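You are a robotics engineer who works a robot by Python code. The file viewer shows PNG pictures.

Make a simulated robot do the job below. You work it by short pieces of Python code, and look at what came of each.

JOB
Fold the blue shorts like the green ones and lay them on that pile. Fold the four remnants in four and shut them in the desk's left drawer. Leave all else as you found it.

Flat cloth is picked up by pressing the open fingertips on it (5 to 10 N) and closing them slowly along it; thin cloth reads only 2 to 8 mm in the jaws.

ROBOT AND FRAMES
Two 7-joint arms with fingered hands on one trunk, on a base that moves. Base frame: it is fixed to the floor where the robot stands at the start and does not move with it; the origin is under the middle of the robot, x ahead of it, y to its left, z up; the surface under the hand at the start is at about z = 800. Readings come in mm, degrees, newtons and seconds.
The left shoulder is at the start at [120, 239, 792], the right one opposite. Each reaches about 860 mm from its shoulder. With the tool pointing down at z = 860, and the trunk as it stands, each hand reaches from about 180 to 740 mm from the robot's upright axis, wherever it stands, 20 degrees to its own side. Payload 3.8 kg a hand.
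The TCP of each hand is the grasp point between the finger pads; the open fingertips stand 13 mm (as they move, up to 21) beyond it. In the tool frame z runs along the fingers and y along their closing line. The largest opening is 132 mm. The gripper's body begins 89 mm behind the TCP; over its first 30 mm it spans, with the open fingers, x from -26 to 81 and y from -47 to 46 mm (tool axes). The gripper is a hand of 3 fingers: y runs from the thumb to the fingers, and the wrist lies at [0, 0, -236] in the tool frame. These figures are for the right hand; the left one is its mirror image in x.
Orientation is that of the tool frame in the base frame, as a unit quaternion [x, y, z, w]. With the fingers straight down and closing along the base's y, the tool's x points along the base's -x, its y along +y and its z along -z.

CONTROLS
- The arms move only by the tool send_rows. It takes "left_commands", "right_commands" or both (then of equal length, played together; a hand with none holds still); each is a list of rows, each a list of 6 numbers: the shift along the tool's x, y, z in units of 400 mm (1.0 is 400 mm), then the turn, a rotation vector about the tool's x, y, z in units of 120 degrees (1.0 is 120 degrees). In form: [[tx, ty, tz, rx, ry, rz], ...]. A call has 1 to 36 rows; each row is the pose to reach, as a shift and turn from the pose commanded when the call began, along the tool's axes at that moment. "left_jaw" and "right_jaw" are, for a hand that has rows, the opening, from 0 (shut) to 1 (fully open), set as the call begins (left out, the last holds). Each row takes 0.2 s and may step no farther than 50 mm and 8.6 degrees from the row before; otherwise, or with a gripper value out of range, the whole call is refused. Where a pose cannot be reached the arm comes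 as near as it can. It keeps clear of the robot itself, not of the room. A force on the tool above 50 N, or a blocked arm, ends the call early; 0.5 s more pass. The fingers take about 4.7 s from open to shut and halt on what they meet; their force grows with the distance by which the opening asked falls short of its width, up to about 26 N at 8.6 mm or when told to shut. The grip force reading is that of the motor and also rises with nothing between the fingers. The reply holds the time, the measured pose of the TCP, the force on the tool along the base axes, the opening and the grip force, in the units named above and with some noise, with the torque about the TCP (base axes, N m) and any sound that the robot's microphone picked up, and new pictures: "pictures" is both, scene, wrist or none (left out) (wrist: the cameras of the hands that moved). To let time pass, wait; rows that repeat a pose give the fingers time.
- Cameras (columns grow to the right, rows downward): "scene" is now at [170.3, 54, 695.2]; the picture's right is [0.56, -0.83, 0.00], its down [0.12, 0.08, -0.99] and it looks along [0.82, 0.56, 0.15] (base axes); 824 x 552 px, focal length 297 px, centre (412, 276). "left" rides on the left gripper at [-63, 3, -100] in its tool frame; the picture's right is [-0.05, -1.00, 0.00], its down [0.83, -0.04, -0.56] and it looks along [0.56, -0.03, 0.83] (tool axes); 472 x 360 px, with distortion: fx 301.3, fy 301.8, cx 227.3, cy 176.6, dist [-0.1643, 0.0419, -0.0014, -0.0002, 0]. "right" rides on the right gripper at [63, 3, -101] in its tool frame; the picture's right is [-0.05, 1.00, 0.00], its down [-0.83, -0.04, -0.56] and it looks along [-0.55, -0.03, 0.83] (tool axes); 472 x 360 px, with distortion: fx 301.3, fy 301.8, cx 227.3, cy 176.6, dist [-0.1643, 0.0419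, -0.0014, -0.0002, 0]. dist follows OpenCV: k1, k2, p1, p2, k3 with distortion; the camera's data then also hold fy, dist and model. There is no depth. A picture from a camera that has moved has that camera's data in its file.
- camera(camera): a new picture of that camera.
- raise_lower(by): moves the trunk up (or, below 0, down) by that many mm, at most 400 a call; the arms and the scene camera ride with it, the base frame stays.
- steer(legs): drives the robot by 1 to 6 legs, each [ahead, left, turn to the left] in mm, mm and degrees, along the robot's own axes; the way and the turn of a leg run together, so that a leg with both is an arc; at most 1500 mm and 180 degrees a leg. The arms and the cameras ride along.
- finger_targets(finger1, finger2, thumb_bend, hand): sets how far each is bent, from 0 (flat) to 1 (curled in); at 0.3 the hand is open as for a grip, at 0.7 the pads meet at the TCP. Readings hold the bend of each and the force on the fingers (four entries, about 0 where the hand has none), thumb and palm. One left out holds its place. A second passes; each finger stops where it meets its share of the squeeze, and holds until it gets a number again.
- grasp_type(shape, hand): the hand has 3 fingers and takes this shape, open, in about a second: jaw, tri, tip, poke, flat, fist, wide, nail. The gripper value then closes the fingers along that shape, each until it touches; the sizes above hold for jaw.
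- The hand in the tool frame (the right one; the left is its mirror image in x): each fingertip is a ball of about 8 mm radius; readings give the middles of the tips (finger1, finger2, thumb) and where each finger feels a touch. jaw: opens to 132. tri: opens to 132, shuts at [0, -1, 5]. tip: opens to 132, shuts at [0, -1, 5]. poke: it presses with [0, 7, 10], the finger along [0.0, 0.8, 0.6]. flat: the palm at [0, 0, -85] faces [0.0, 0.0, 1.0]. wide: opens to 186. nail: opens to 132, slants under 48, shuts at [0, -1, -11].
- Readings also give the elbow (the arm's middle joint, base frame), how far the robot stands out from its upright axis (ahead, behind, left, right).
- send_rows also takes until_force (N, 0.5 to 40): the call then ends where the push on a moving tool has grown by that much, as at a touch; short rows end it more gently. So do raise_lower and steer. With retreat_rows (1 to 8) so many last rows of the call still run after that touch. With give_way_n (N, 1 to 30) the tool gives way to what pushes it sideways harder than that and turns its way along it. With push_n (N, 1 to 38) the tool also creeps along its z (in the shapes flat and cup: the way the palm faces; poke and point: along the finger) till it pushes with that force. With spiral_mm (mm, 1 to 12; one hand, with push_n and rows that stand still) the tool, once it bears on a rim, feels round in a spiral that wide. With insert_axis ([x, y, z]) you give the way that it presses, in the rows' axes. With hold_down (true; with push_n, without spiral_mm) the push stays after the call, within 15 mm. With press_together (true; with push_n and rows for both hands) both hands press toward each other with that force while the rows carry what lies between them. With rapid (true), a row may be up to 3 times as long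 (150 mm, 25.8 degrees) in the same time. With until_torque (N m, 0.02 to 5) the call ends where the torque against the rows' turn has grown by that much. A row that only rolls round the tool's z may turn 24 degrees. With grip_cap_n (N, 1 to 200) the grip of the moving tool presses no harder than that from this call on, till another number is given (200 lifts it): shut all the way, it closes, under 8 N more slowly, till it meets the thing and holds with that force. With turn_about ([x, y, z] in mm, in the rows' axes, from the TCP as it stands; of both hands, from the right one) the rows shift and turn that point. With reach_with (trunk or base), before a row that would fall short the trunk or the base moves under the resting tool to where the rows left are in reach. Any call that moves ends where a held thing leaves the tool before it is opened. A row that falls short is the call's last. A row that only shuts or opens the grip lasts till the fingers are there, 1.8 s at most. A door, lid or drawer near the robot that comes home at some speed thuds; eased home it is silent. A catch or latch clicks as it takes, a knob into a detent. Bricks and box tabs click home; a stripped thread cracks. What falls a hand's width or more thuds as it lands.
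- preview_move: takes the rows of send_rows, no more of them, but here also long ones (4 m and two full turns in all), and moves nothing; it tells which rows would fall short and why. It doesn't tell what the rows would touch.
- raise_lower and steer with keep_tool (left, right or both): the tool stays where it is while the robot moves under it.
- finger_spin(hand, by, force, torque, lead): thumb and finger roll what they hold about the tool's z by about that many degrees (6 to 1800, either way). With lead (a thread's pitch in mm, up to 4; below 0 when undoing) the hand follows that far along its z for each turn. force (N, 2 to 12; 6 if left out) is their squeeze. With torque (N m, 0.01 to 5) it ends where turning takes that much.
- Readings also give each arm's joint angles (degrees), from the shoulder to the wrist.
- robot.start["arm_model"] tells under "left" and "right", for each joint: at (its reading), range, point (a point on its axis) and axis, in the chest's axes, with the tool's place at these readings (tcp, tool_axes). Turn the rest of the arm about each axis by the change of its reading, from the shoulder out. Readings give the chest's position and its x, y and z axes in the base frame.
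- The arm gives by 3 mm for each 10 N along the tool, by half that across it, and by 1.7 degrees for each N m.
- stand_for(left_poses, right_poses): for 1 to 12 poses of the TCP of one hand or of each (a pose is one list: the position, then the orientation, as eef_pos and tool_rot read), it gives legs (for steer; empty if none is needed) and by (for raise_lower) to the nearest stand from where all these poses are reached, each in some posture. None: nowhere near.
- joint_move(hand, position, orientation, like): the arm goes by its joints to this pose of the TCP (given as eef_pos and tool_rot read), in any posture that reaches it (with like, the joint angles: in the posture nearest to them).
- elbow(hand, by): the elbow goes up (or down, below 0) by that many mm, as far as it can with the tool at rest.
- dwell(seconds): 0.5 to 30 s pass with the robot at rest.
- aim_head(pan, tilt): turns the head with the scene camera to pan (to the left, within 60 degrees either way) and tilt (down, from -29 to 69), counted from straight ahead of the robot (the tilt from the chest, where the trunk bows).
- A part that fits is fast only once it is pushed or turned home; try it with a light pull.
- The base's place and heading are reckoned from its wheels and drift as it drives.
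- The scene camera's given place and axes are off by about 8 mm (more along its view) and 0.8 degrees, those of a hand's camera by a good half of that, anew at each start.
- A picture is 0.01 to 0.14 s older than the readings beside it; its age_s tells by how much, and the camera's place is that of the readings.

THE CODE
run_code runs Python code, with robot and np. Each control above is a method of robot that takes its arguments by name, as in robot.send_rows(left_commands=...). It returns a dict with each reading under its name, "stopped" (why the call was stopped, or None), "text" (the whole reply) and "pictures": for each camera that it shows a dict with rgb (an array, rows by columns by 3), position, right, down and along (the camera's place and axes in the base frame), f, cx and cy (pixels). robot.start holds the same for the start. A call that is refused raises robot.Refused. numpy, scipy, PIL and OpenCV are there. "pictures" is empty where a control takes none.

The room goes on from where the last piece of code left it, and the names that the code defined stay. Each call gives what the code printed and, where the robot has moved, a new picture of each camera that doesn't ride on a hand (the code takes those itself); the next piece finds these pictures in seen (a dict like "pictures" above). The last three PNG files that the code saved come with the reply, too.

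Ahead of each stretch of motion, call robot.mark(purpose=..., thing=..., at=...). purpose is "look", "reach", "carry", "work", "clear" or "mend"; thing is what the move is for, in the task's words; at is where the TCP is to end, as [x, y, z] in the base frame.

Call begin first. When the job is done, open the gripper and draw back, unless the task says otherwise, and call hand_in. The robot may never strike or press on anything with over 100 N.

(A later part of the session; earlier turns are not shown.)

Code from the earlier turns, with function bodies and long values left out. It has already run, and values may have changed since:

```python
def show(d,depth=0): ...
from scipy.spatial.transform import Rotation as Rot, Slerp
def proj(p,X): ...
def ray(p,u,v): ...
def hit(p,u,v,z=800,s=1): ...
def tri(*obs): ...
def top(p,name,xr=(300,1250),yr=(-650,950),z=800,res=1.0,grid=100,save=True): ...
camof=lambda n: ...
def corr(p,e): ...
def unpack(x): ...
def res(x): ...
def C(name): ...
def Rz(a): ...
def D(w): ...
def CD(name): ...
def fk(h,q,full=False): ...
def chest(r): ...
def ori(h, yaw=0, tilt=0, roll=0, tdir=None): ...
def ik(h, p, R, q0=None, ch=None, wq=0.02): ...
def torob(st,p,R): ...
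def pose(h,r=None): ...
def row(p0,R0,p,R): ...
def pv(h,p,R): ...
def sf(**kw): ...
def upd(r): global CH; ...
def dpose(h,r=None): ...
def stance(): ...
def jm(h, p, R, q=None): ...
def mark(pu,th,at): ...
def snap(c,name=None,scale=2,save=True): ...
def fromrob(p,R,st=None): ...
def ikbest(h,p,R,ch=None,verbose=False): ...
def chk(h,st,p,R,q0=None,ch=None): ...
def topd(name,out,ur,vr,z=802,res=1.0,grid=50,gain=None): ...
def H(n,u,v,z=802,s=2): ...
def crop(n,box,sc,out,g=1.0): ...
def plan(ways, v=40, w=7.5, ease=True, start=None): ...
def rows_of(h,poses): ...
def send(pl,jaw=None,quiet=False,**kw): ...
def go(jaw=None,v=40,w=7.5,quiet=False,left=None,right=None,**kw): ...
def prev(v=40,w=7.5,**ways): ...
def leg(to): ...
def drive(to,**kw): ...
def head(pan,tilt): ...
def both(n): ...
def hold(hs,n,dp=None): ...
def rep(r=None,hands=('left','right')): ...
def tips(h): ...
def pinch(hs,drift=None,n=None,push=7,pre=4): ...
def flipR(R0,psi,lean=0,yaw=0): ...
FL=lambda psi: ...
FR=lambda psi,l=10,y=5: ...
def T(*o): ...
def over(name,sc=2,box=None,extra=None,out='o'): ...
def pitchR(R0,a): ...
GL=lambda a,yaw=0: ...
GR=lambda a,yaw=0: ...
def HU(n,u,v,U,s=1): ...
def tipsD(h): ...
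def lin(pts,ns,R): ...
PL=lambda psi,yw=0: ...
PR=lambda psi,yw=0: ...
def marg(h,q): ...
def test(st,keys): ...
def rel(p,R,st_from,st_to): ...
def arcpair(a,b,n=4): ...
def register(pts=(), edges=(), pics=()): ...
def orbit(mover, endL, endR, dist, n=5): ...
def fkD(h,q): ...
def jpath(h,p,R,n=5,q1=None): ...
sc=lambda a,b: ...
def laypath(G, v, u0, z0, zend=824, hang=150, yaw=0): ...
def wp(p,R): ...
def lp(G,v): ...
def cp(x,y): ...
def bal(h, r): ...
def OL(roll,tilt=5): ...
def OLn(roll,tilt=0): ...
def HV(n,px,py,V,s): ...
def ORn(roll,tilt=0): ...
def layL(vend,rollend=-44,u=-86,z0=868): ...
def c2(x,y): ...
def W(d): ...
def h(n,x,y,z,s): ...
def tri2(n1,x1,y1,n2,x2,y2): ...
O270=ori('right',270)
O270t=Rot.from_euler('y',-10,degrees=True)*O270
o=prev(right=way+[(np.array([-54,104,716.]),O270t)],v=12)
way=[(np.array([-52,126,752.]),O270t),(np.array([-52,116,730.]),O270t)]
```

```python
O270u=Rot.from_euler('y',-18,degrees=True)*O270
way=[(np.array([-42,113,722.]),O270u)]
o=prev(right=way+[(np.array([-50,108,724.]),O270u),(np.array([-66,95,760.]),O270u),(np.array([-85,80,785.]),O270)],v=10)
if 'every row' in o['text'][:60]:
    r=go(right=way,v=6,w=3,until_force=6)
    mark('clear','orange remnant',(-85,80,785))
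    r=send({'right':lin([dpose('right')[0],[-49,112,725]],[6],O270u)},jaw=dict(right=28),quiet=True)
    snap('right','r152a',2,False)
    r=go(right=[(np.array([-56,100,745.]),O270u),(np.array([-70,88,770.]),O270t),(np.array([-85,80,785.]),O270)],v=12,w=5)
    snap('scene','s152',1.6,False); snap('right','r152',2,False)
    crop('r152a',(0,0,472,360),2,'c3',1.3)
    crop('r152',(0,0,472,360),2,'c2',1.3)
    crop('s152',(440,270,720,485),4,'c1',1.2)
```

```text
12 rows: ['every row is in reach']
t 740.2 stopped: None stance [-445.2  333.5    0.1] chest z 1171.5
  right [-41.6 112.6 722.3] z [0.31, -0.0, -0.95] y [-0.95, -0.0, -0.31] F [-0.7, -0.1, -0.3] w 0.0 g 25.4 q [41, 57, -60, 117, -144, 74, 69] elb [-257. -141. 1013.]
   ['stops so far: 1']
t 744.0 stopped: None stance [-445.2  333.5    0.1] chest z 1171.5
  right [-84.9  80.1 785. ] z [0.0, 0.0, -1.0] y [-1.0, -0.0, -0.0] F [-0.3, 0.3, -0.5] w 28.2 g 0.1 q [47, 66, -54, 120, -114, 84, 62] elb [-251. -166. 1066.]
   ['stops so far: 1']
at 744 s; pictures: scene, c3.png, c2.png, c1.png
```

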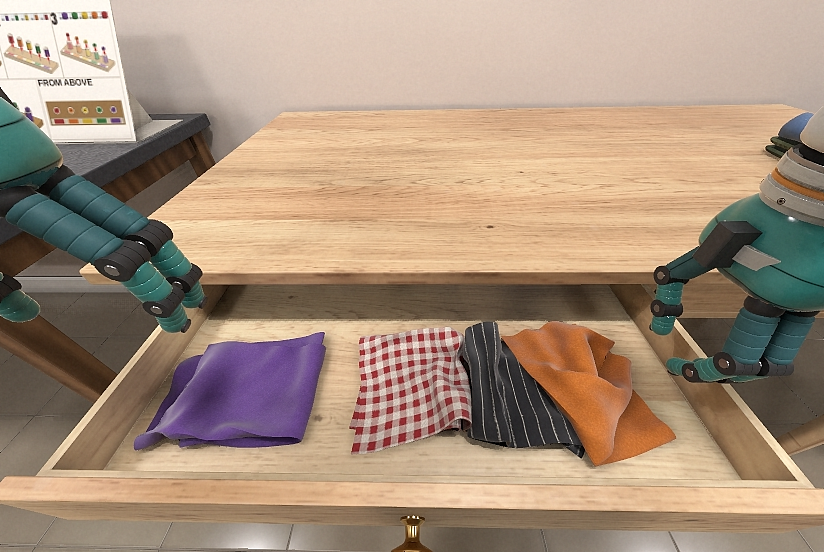

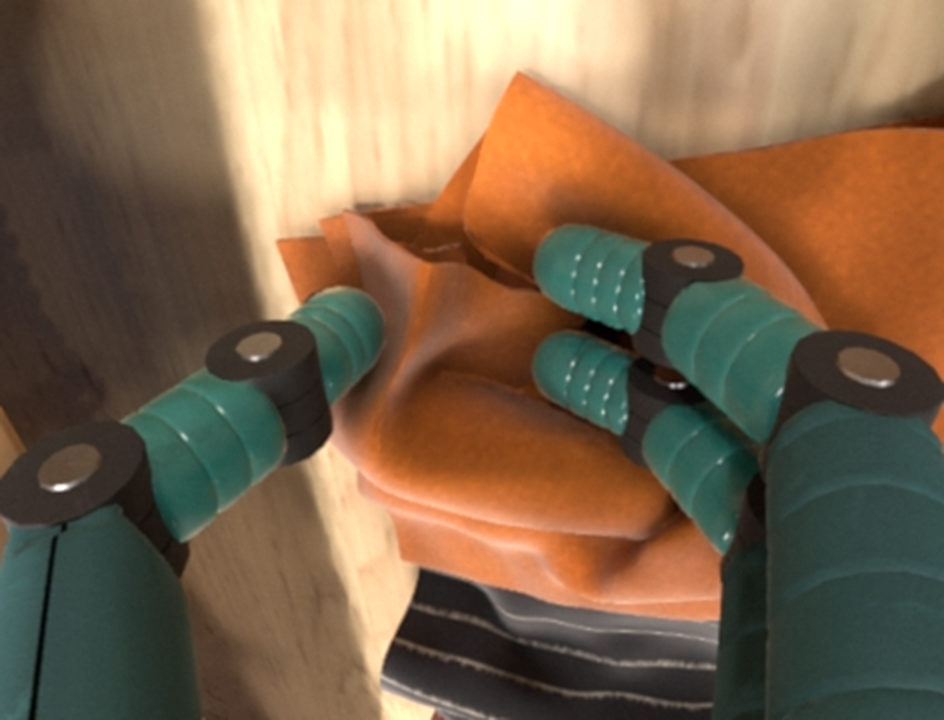

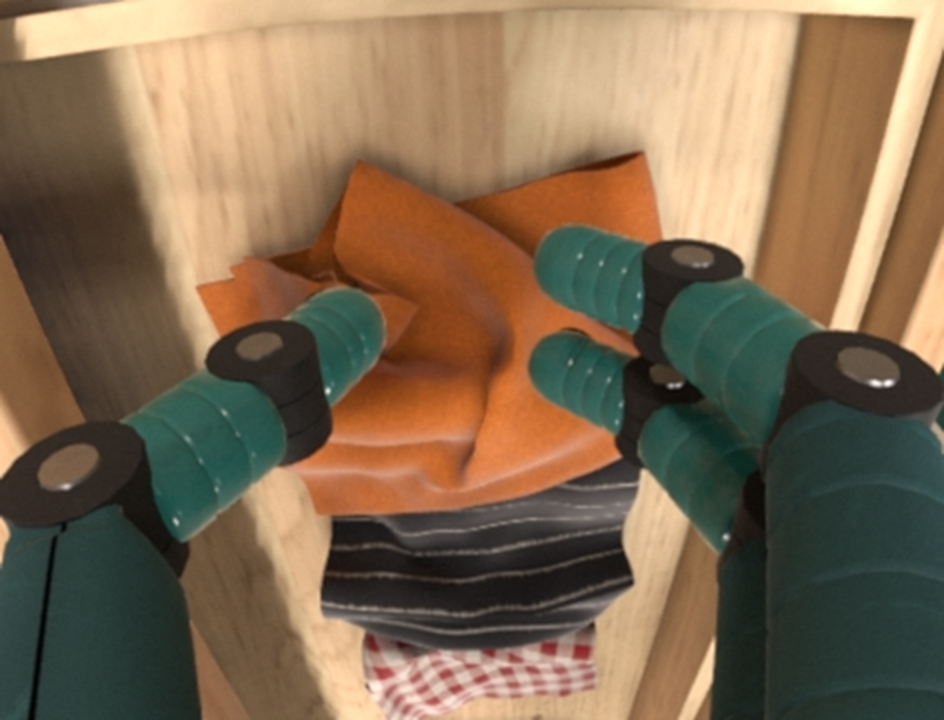

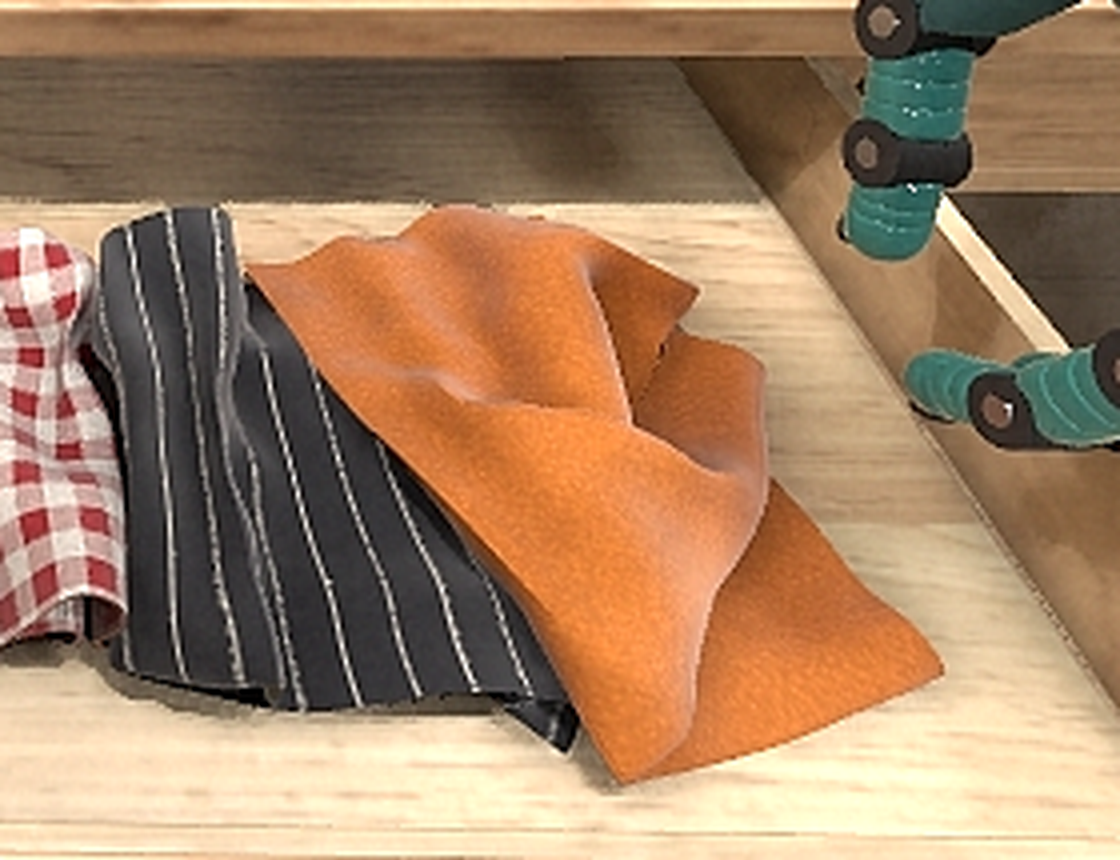

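```python
print([np.round(H('r152',x,y,700,2)[:2]).tolist() for x,y in [(359,160),(455,204),(310,250),(641,152),(197,287),(231,268)]])
topd('r152','t2',(-200,40),(20,260),z=702,res=0.25)
```

```text
[[-58.0, 66.0], [-86.0, 82.0], [-37.0, 95.0], [-144.0, 67.0], [6.0, 105.0], [-8.0, 99.0]]
at 744 s; pictures: t2.png
```

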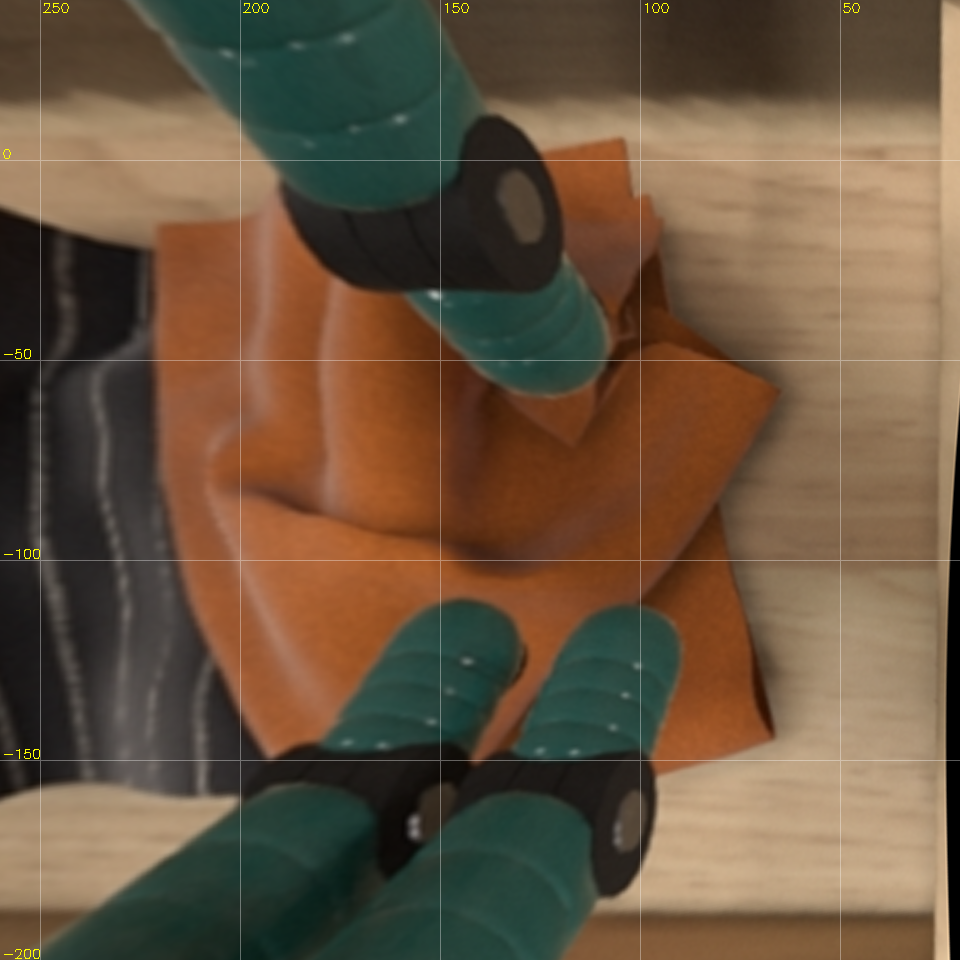

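```python
Od=Rot.from_euler('x',-4,degrees=True)*O270t
way=[(np.array([-58,70,750.]),Od),(np.array([-50,66.5,716.]),Od)]
o=prev(right=way+[(np.array([-126,55,709.]),Od)],v=14)
if 'every row' in o['text'][:60]:
    mark('mend','orange remnant',(-126,56,710))
    r=go(right=way,jaw=dict(right=4),v=12,w=5,until_force=8,quiet=True); print(tipsD('right'))
    r=send(hold(['right'],4),push_n=6); print(tipsD('right'))
    snap('right','r153a',2,False)
    r=send(hold(['right'],8,dict(right=[-40,-7,0])),push_n=6); print(tipsD('right'))
    snap('scene','s153',1.6,False); snap('right','r153',2,False)
    crop('r153a',(0,0,472,360),2,'c3',1.3)
    crop('r153',(0,0,472,360),2,'c2',1.3)
    crop('s153',(440,270,720,485),4,'c1',1.2)
```

```text
13 rows: ['every row is in reach']
[[-59.2  53.7 709.3]
 [-58.8  77.8 708.3]
 [-38.7  65.4 713.5]]
t 748.9 stopped: None stance [-445.2  333.5    0.1] chest z 1171.0
  right [-49.7  65.8 710.4] z [0.17, -0.07, -0.98] y [-0.99, -0.01, -0.17] F [-1.3, 0.0, 4.9] w 5.4 g 0.0 q [43, 60, -60, 112, -134, 75, 62] elb [-254. -151. 1030.]
   ['stops so far: 1']
[[-58.6  53.4 704.1]
 [-56.7  77.8 704.5]
 [-38.1  65.  708.4]]
t 751.0 stopped: None stance [-445.2  333.5    0.1] chest z 1171.0
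  right [-85.8  59.5 710.7] z [0.18, -0.07, -0.98] y [-0.98, -0.01, -0.18] F [2.5, -0.3, 10.7] w 5.4 g 0.0 q [39, 64, -60, 119, -137, 74, 66] elb [-277. -167. 1035.]
   ['stops so far: 1']
[[-94.7  47.1 704.3]
 [-92.8  71.6 704.8]
 [-74.3  58.7 708.8]]
at 751 s; pictures: scene, c3.png, c2.png, c1.png
```

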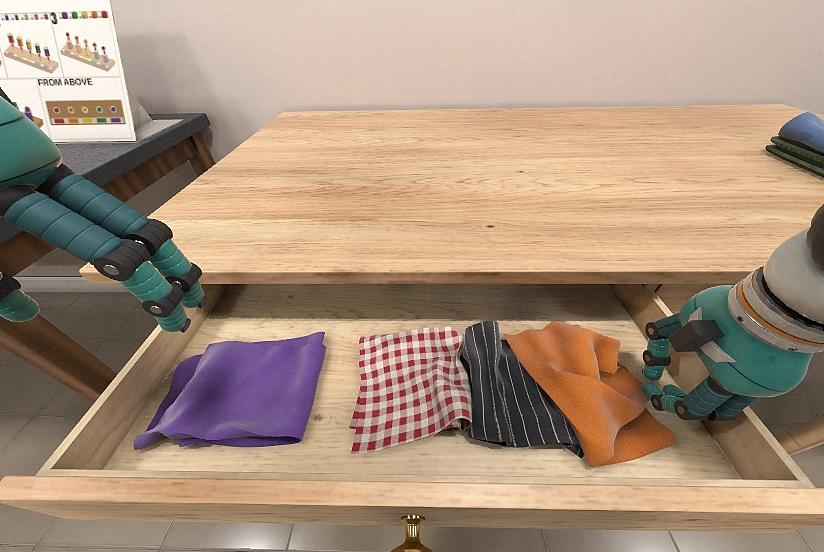

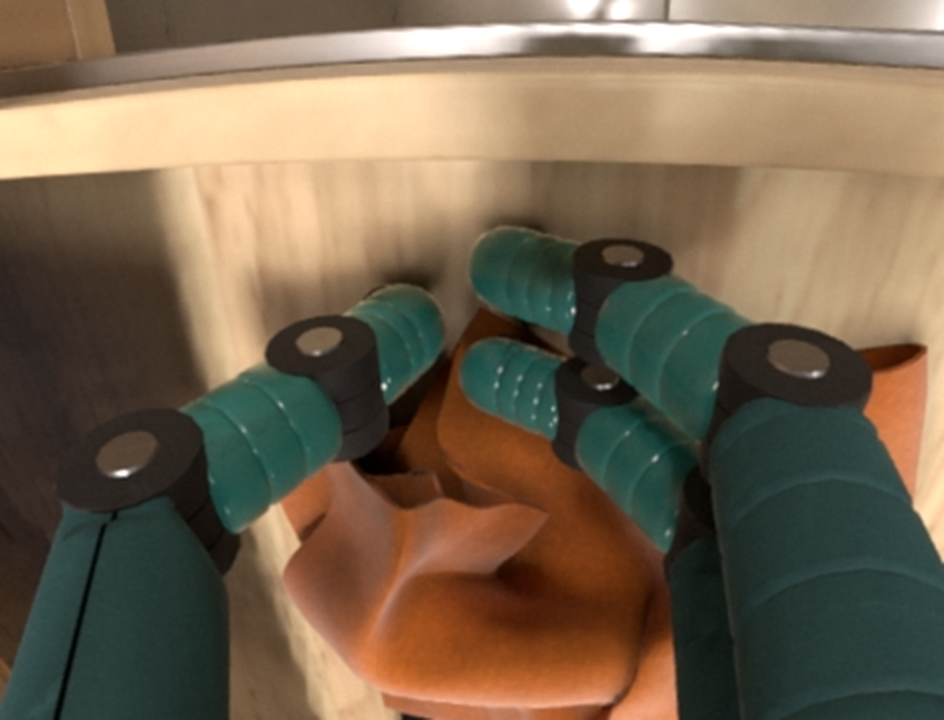

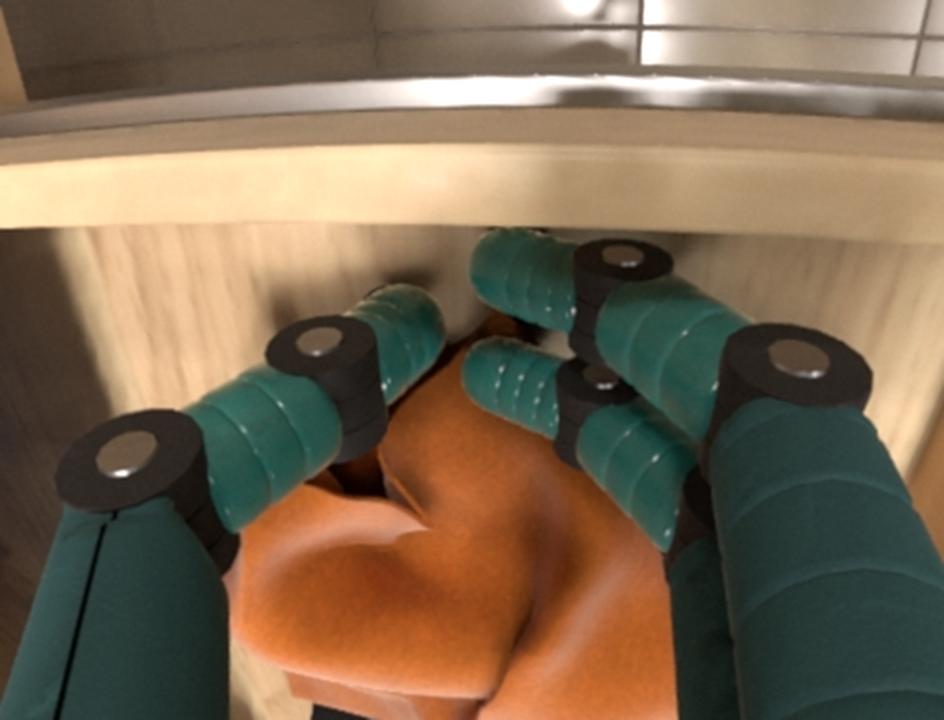

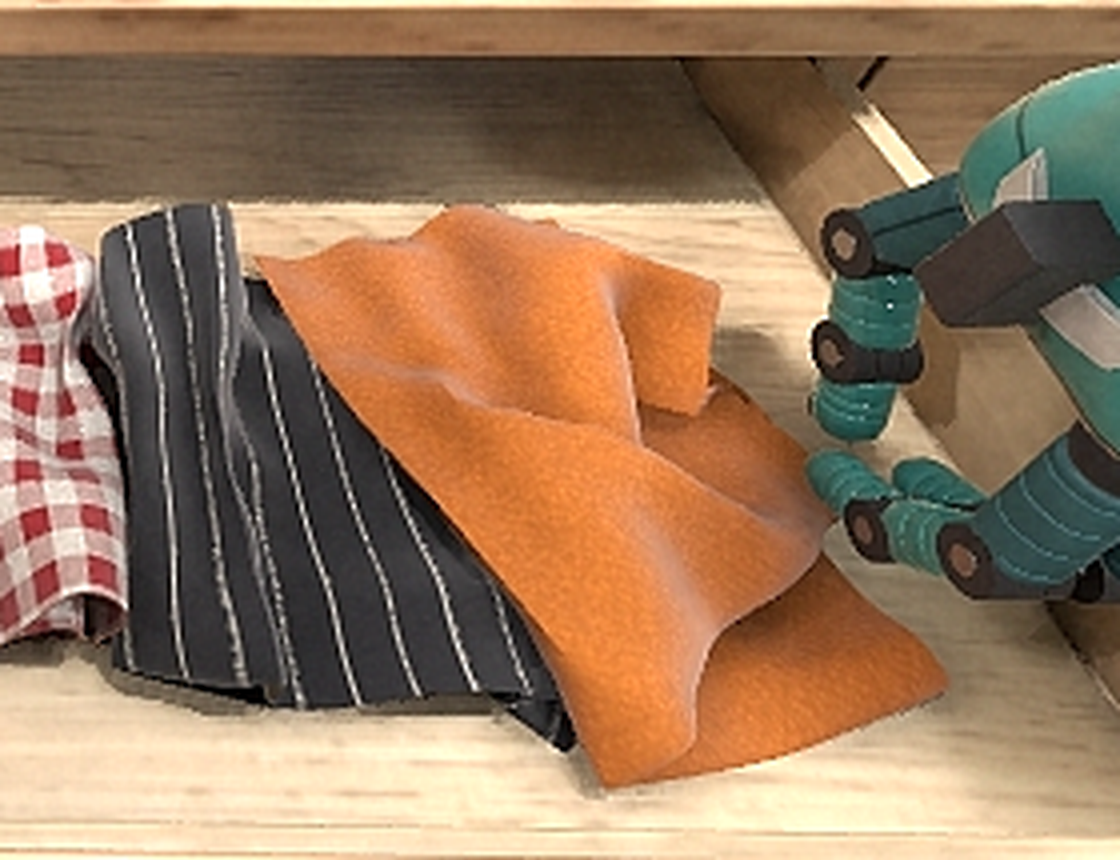

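```python
r=send(hold(['right'],9,dict(right=[-45,-3,0.5])),push_n=6); print(tipsD('right'))
snap('scene','s154',1.6,False); snap('right','r154',2,False)
crop('r154',(0,0,472,360),2,'c2',1.3)
crop('s154',(440,270,740,495),3.6,'c1',1.2)
```

```text
t 753.3 stopped: None stance [-445.2  333.5    0.1] chest z 1171.0
  right [-131.2   56.2  713.7] z [0.17, -0.07, -0.98] y [-0.98, -0.01, -0.17] F [2.2, -0.5, 8.6] w 5.1 g 0.1 q [34, 67, -60, 127, -141, 75, 70] elb [-302. -181. 1040.]
   ['stops so far: 1']
[[-140.2   43.8  707.4]
 [-142.3   67.6  704.9]
 [-119.7   55.4  711.7]]
at 753 s; pictures: scene, c2.png, c1.png
```

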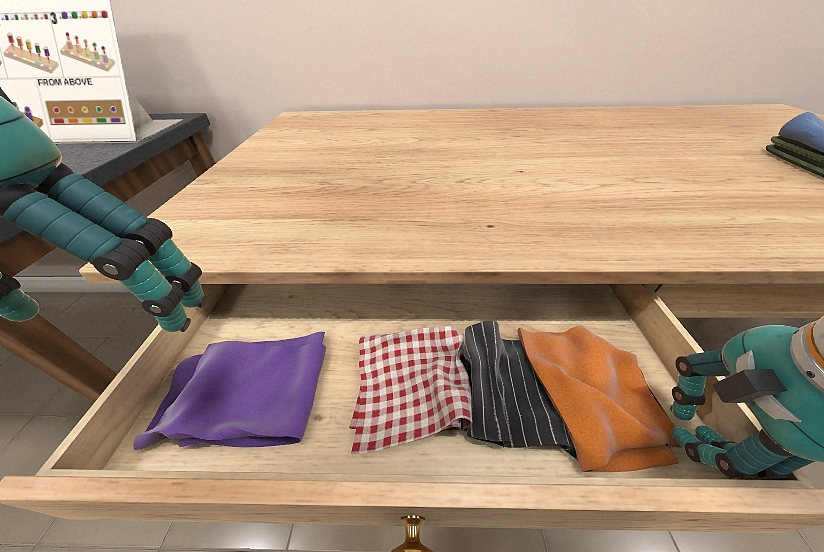

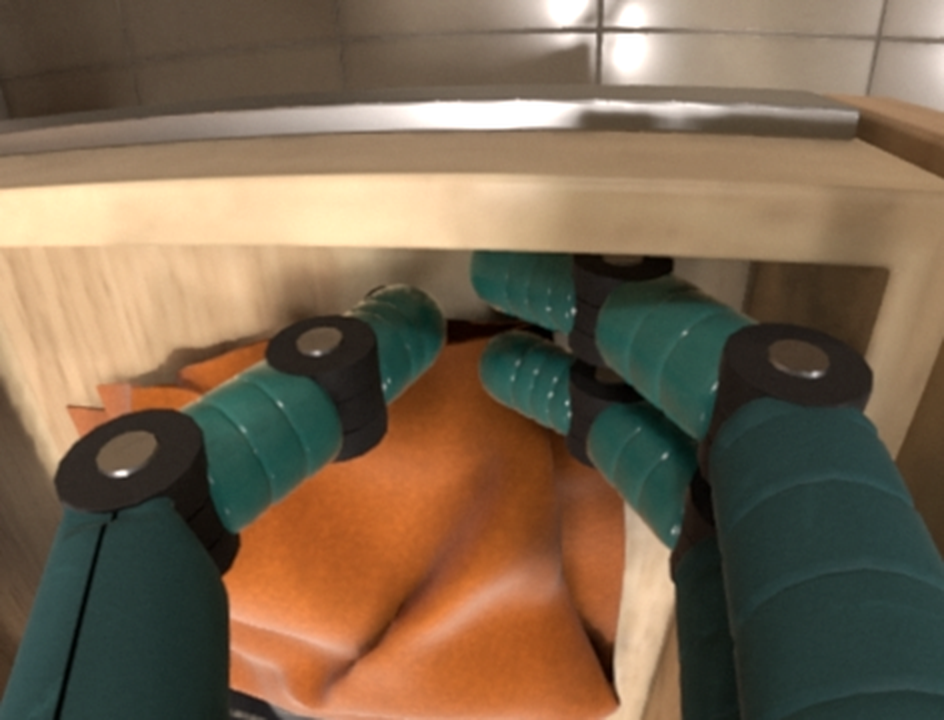

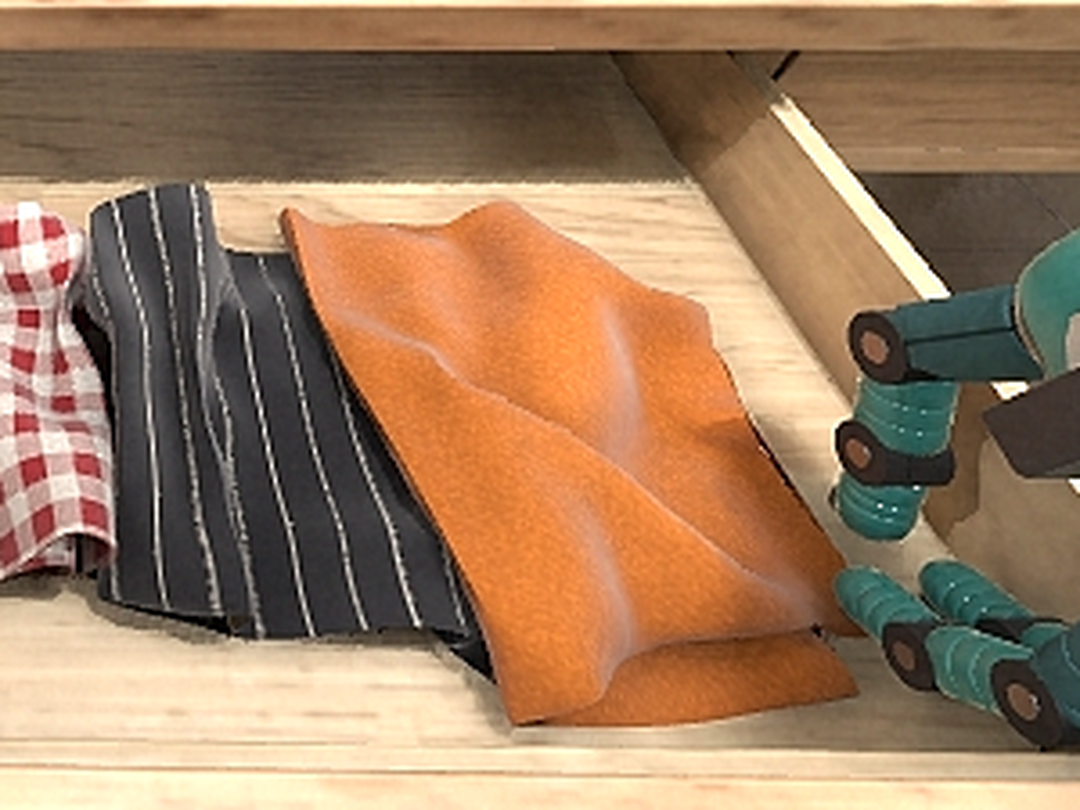

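```python
mark('clear','orange remnant',(-110,95,815))
r=go(right=[(np.array([-129,58,730.]),Od),(np.array([-118,70,770.]),O270t),(np.array([-110,95,815.]),O270)],v=16,w=5)
snap('scene','s155',1.6,False); snap('right','r155',2,False)
crop('r155',(0,0,472,360),2,'c2',1.3)
crop('s155',(440,270,740,495),3.6,'c1',1.2)
topd('r155','t2',(-200,40),(20,260),z=704,res=0.25)
```

```text
t 756.2 stopped: None stance [-445.2  333.5    0.1] chest z 1171.0
  right [-113.3   94.9  810.1] z [-0.0, -0.0, -1.0] y [-1.0, -0.0, 0.0] F [-0.2, 0.3, -0.2] w 5.4 g 0.0 q [47, 67, -52, 128, -113, 87, 68] elb [-251. -169. 1072.]
   ['stops so far: 1']
at 756 s; pictures: scene, c2.png, c1.png, t2.png
```

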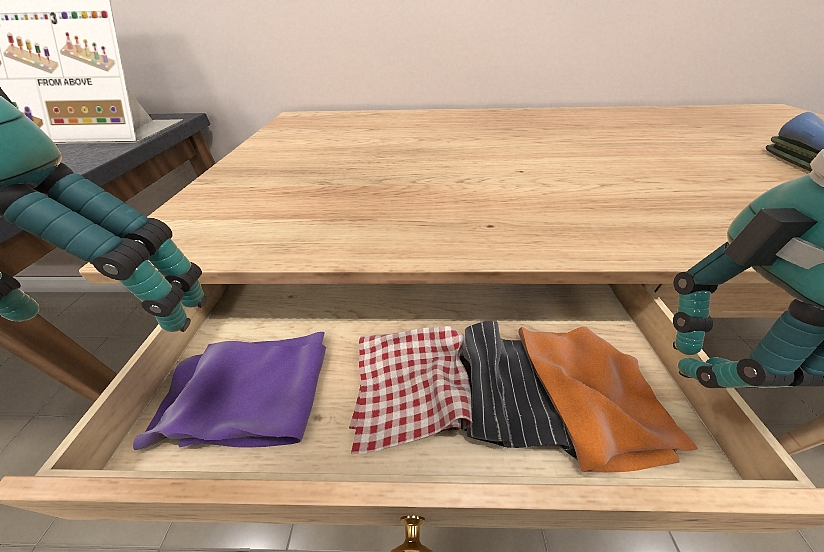

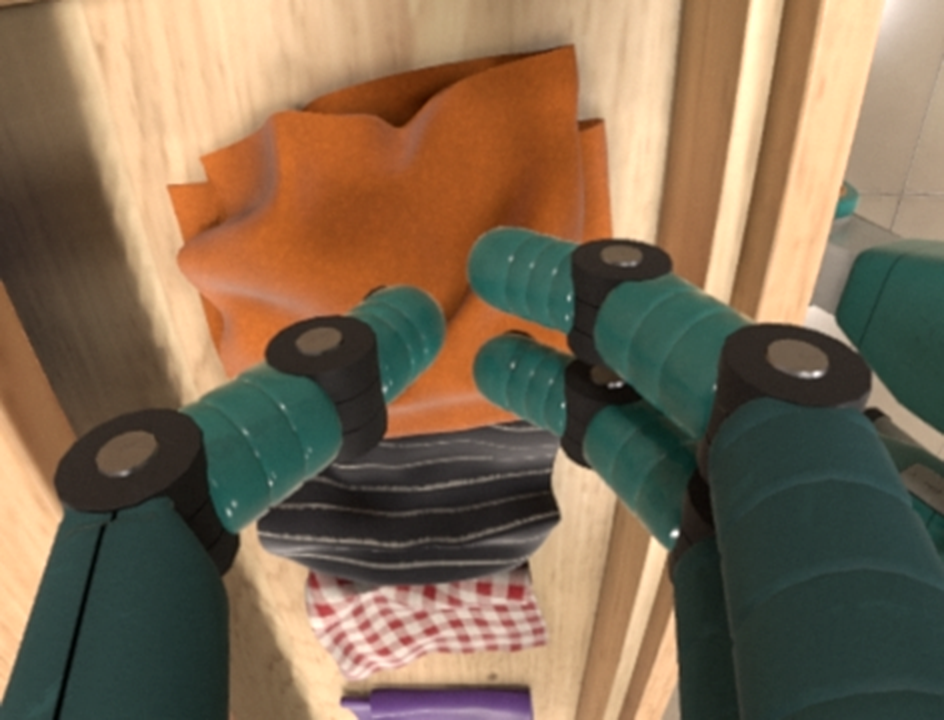

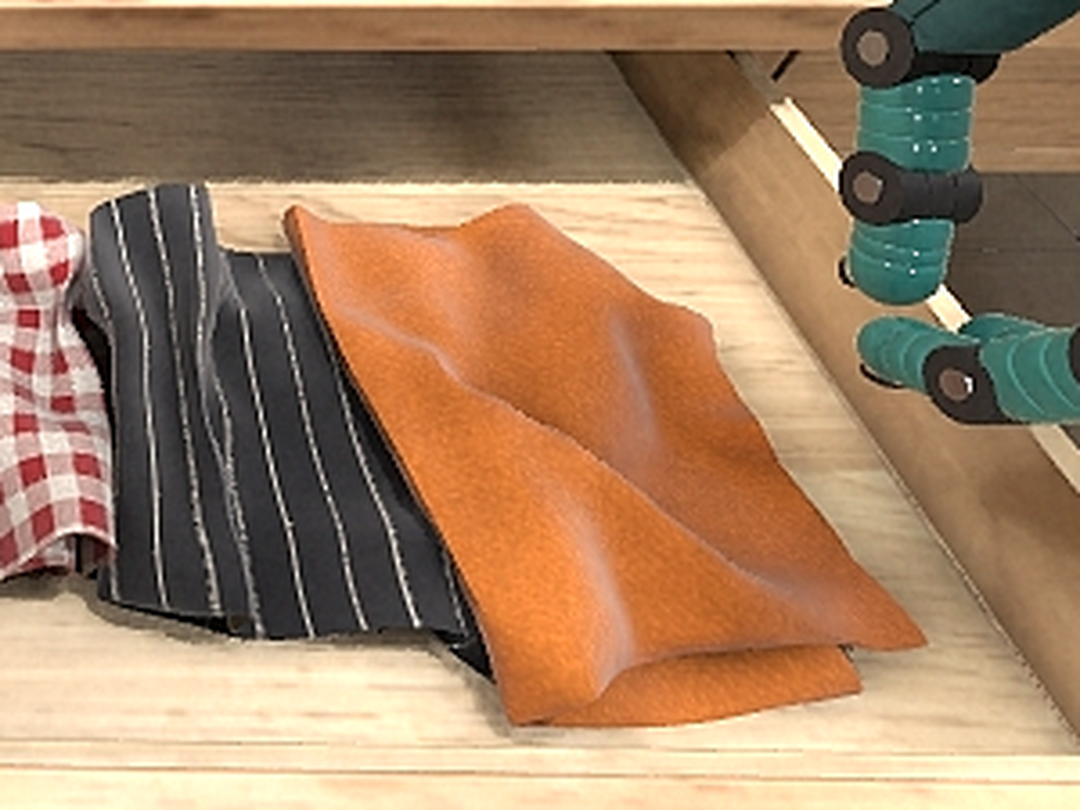

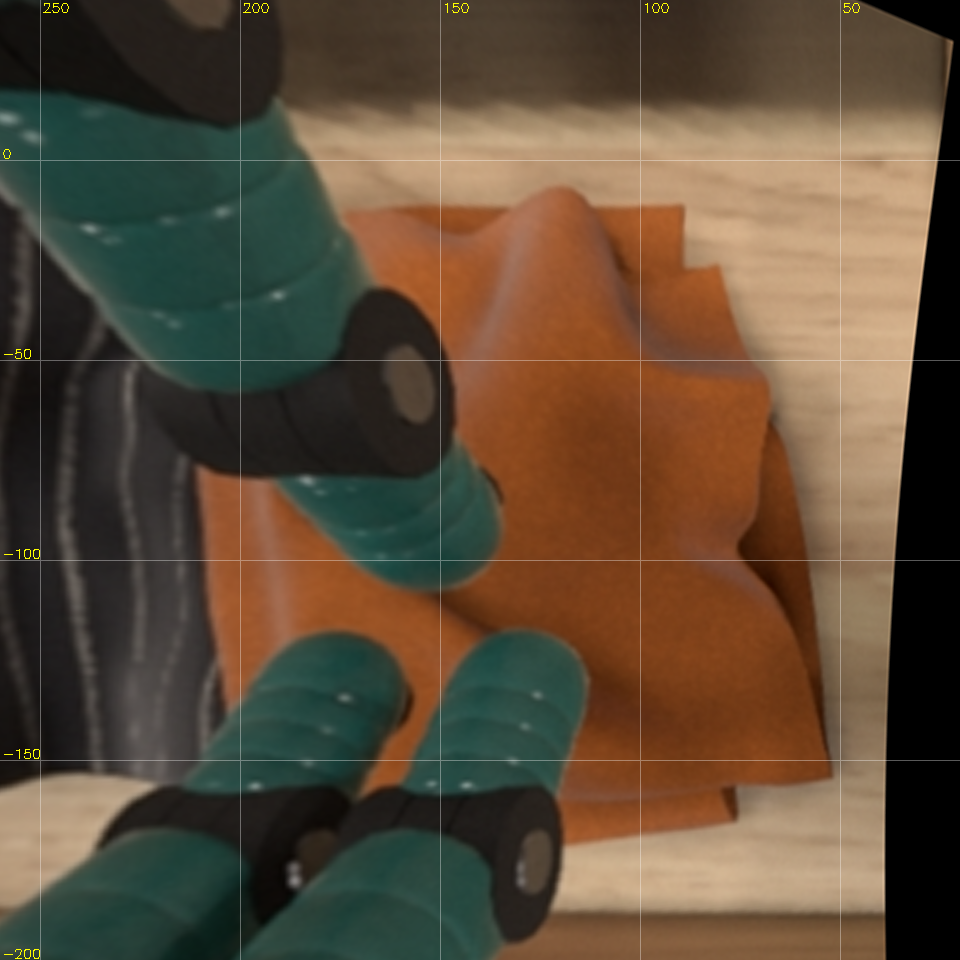

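```python
L90=ori('left',-270)
way=[(np.array([-95,585,835.]),ori('left',-235)),(np.array([-76,598,778.]),L90)]
o=prev(left=way+[(np.array([-76,600,710.]),L90),(np.array([-76,520,780.]),L90),(np.array([-76,558,716.]),L90)],v=25)
if 'every row' in o['text'][:60]:
    mark('mend','purple remnant',(-76,600,711))
    r=go(left=way,jaw=dict(left=34),v=22,w=6); print(tipsD('left'))
    snap('scene','s156',1.6,False); snap('left','l156',2,False)
    crop('l156',(0,0,472,360),2,'c2',2.2)
    topd('l156','t2',(-200,40),(420,660),z=704,res=0.25)
```

```text
23 rows: ['every row is in reach']
t 759.8 stopped: None stance [-445.2  333.5    0.1] chest z 1171.7
  left [-75.7 597.8 777.6] z [-0.0, -0.0, -1.0] y [-1.0, -0.0, 0.0] F [0.0, 0.8, 0.3] w 33.7 g 0.0 q [78, 72, -94, 117, 74, -61, -113] elb [-202.  821. 1167.]
   ['stops so far: 1']
[[-100.8  609.9  772.2]
 [-101.2  585.5  772.5]
 [ -49.3  597.9  773.4]]
at 760 s; pictures: scene, c2.png, t2.png
```

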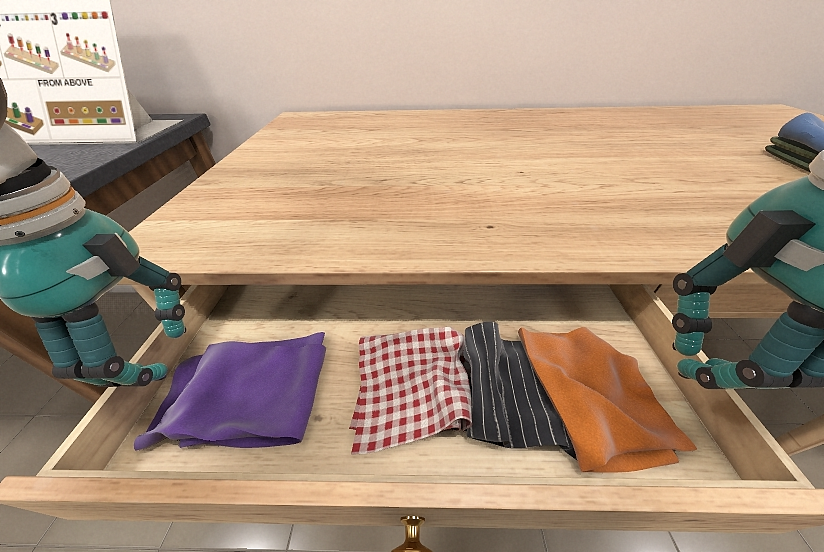

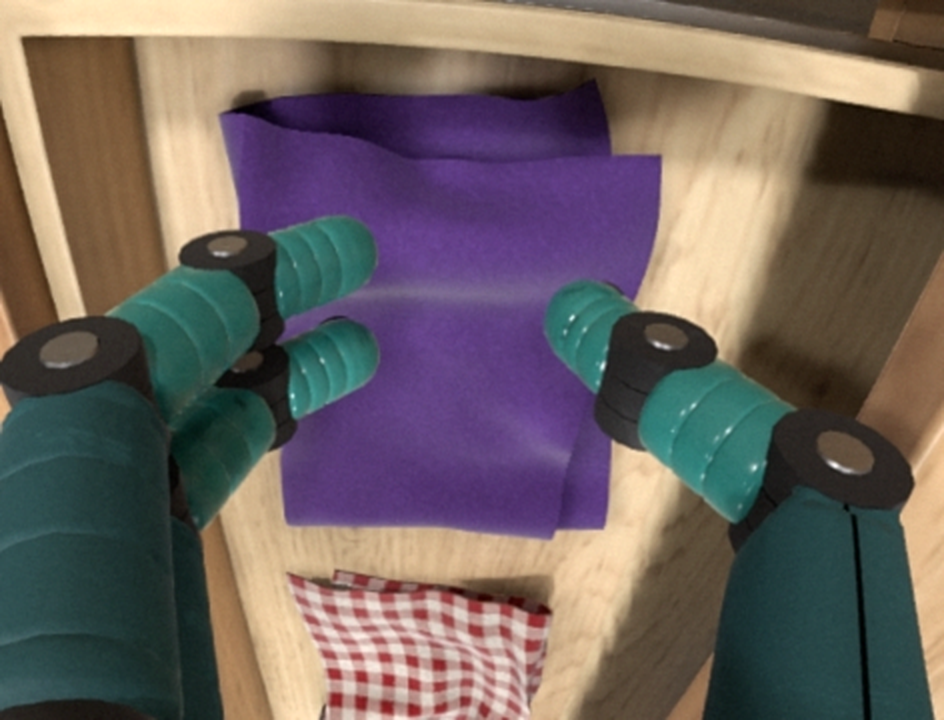

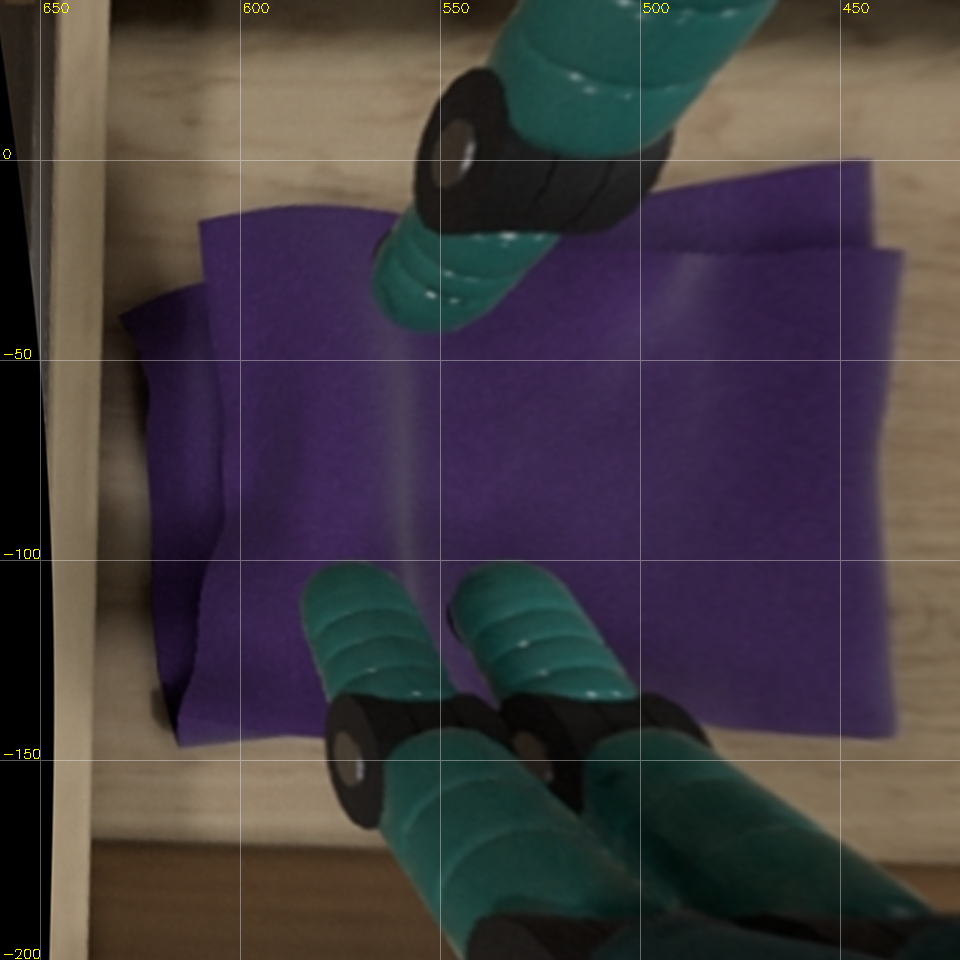

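```python
r=go(left=[(np.array([-84,598,717.]),L90)],v=14,quiet=True)
r=send(hold(['left'],4),push_n=7); print(tipsD('left'))
snap('left','l157a',2,False)
r=send(hold(['left'],9,dict(left=[3,0,0])),jaw=dict(left=0),push_n=7); print(tipsD('left'))
snap('scene','s157',1.6,False); snap('left','l157',2,False)
crop('l157a',(0,0,472,360),2,'c3',2.2)
crop('l157',(0,0,472,360),2,'c2',2.2)
crop('s157',(90,290,350,480),4,'c1',1.3)
```

```text
t 762.7 stopped: None stance [-445.2  333.5    0.1] chest z 1171.1
  left [-84.  598.  710.5] z [0.0, -0.0, -1.0] y [-1.0, 0.01, -0.0] F [-0.1, 1.0, 7.1] w 34.3 g 0.1 q [72, 66, -98, 111, 67, -55, -111] elb [-194.  811. 1127.]
   ['stops so far: 1']
[[-108.1  609.5  705. ]
 [-109.6  585.9  705.3]
 [ -57.6  597.8  706.4]]
t 766.9 stopped: None stance [-445.2  333.5    0.1] chest z 1171.0
  left [-82.  597.4 711.3] z [0.0, -0.0, -1.0] y [-1.0, 0.01, -0.0] F [-1.5, 1.6, 6.3] w 0.0 g 25.9 q [72, 66, -97, 111, 67, -55, -112] elb [-194.  809. 1127.]
   ['stops so far: 1']
[[-88.1 609.4 706. ]
 [-86.5 585.3 705.8]
 [-72.9 597.4 707.6]]
at 767 s; pictures: scene, c3.png, c2.png, c1.png
```

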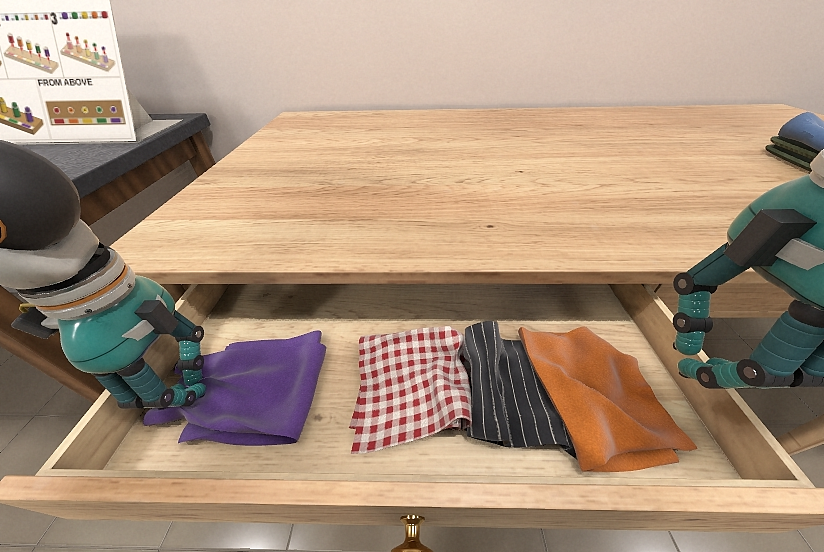

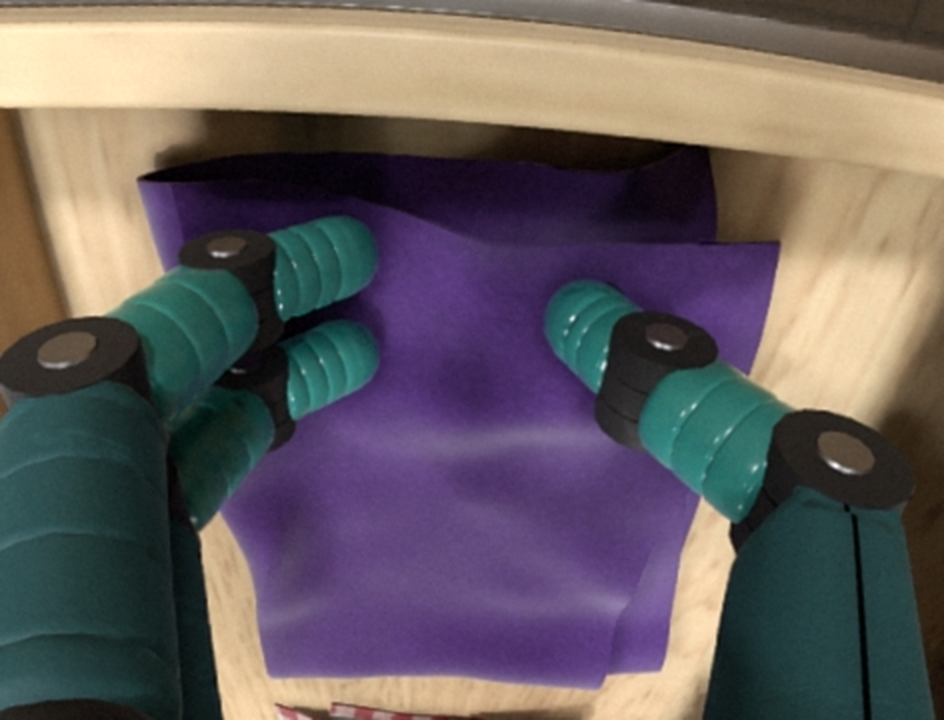

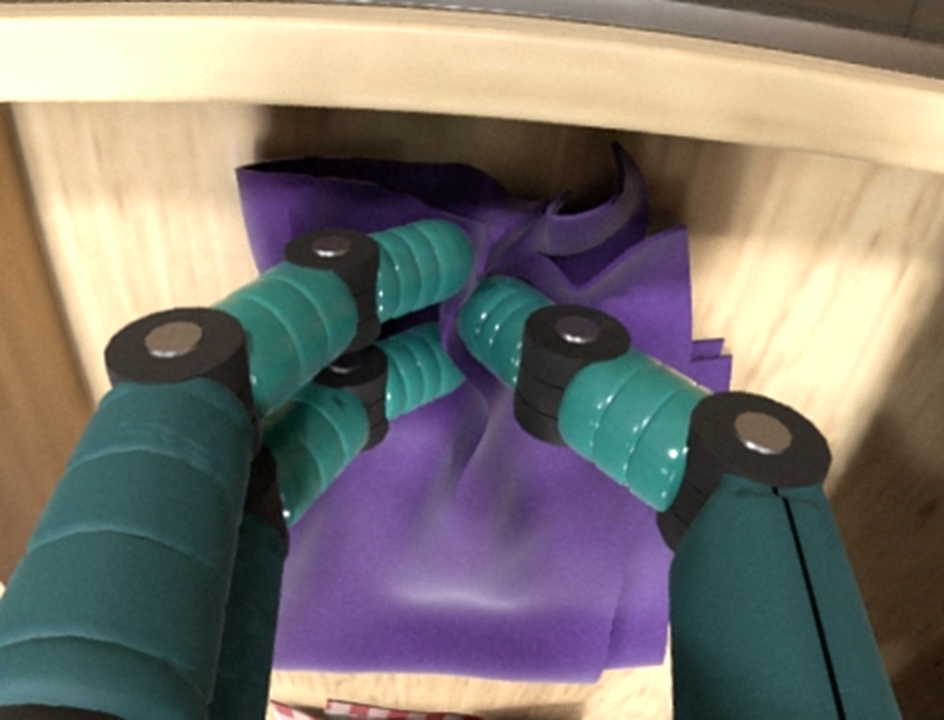

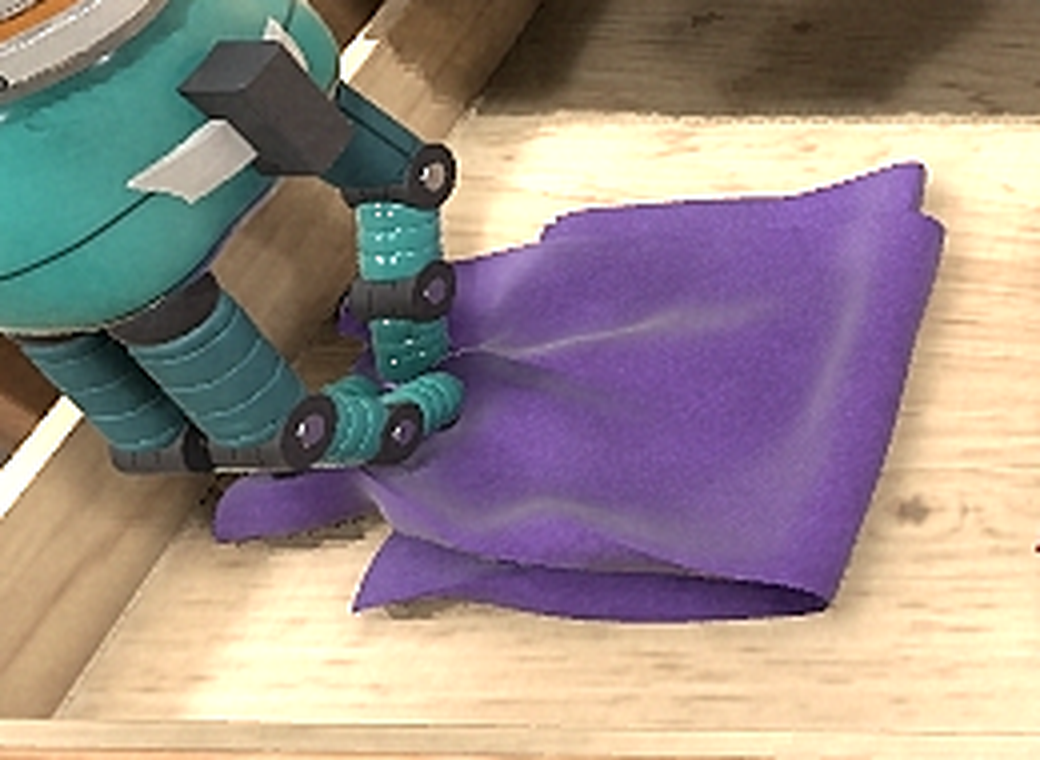

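```python
print([np.round(H('l157',x,y,700,2)[:2]).tolist() for x,y in [(722,340),(732,355),(686,228),(618,143),(238,170)]])
mark('mend','purple remnant',(-80,535,750))
r=go(left=[(np.array([-82,590,733.]),L90),(np.array([-80,535,750.]),L90)],v=10); print(tipsD('left'))
snap('scene','s158',1.6,False); snap('left','l158',2,False)
crop('l158',(0,0,472,360),2,'c2',2.2)
crop('s158',(110,290,370,480),4,'c1',1.3)
```

```text
[[-19.0, 584.0], [-15.0, 579.0], [-35.0, 611.0], [-52.0, 627.0], [-126.0, 618.0]]
t 769.3 stopped: None stance [-445.2  333.5    0.1] chest z 1171.0
  left [-79.1 535.2 747.1] z [0.0, 0.0, -1.0] y [-1.0, -0.0, -0.0] F [0.0, 0.6, 0.1] w 0.0 g 26.1 q [77, 60, -94, 115, 69, -63, -103] elb [-166.  781. 1130.]
   ['stops so far: 1']
[[-85.3 547.2 741.9]
 [-83.4 523.1 741.6]
 [-70.  535.4 743.4]]
at 769 s; pictures: scene, c2.png, c1.png
```

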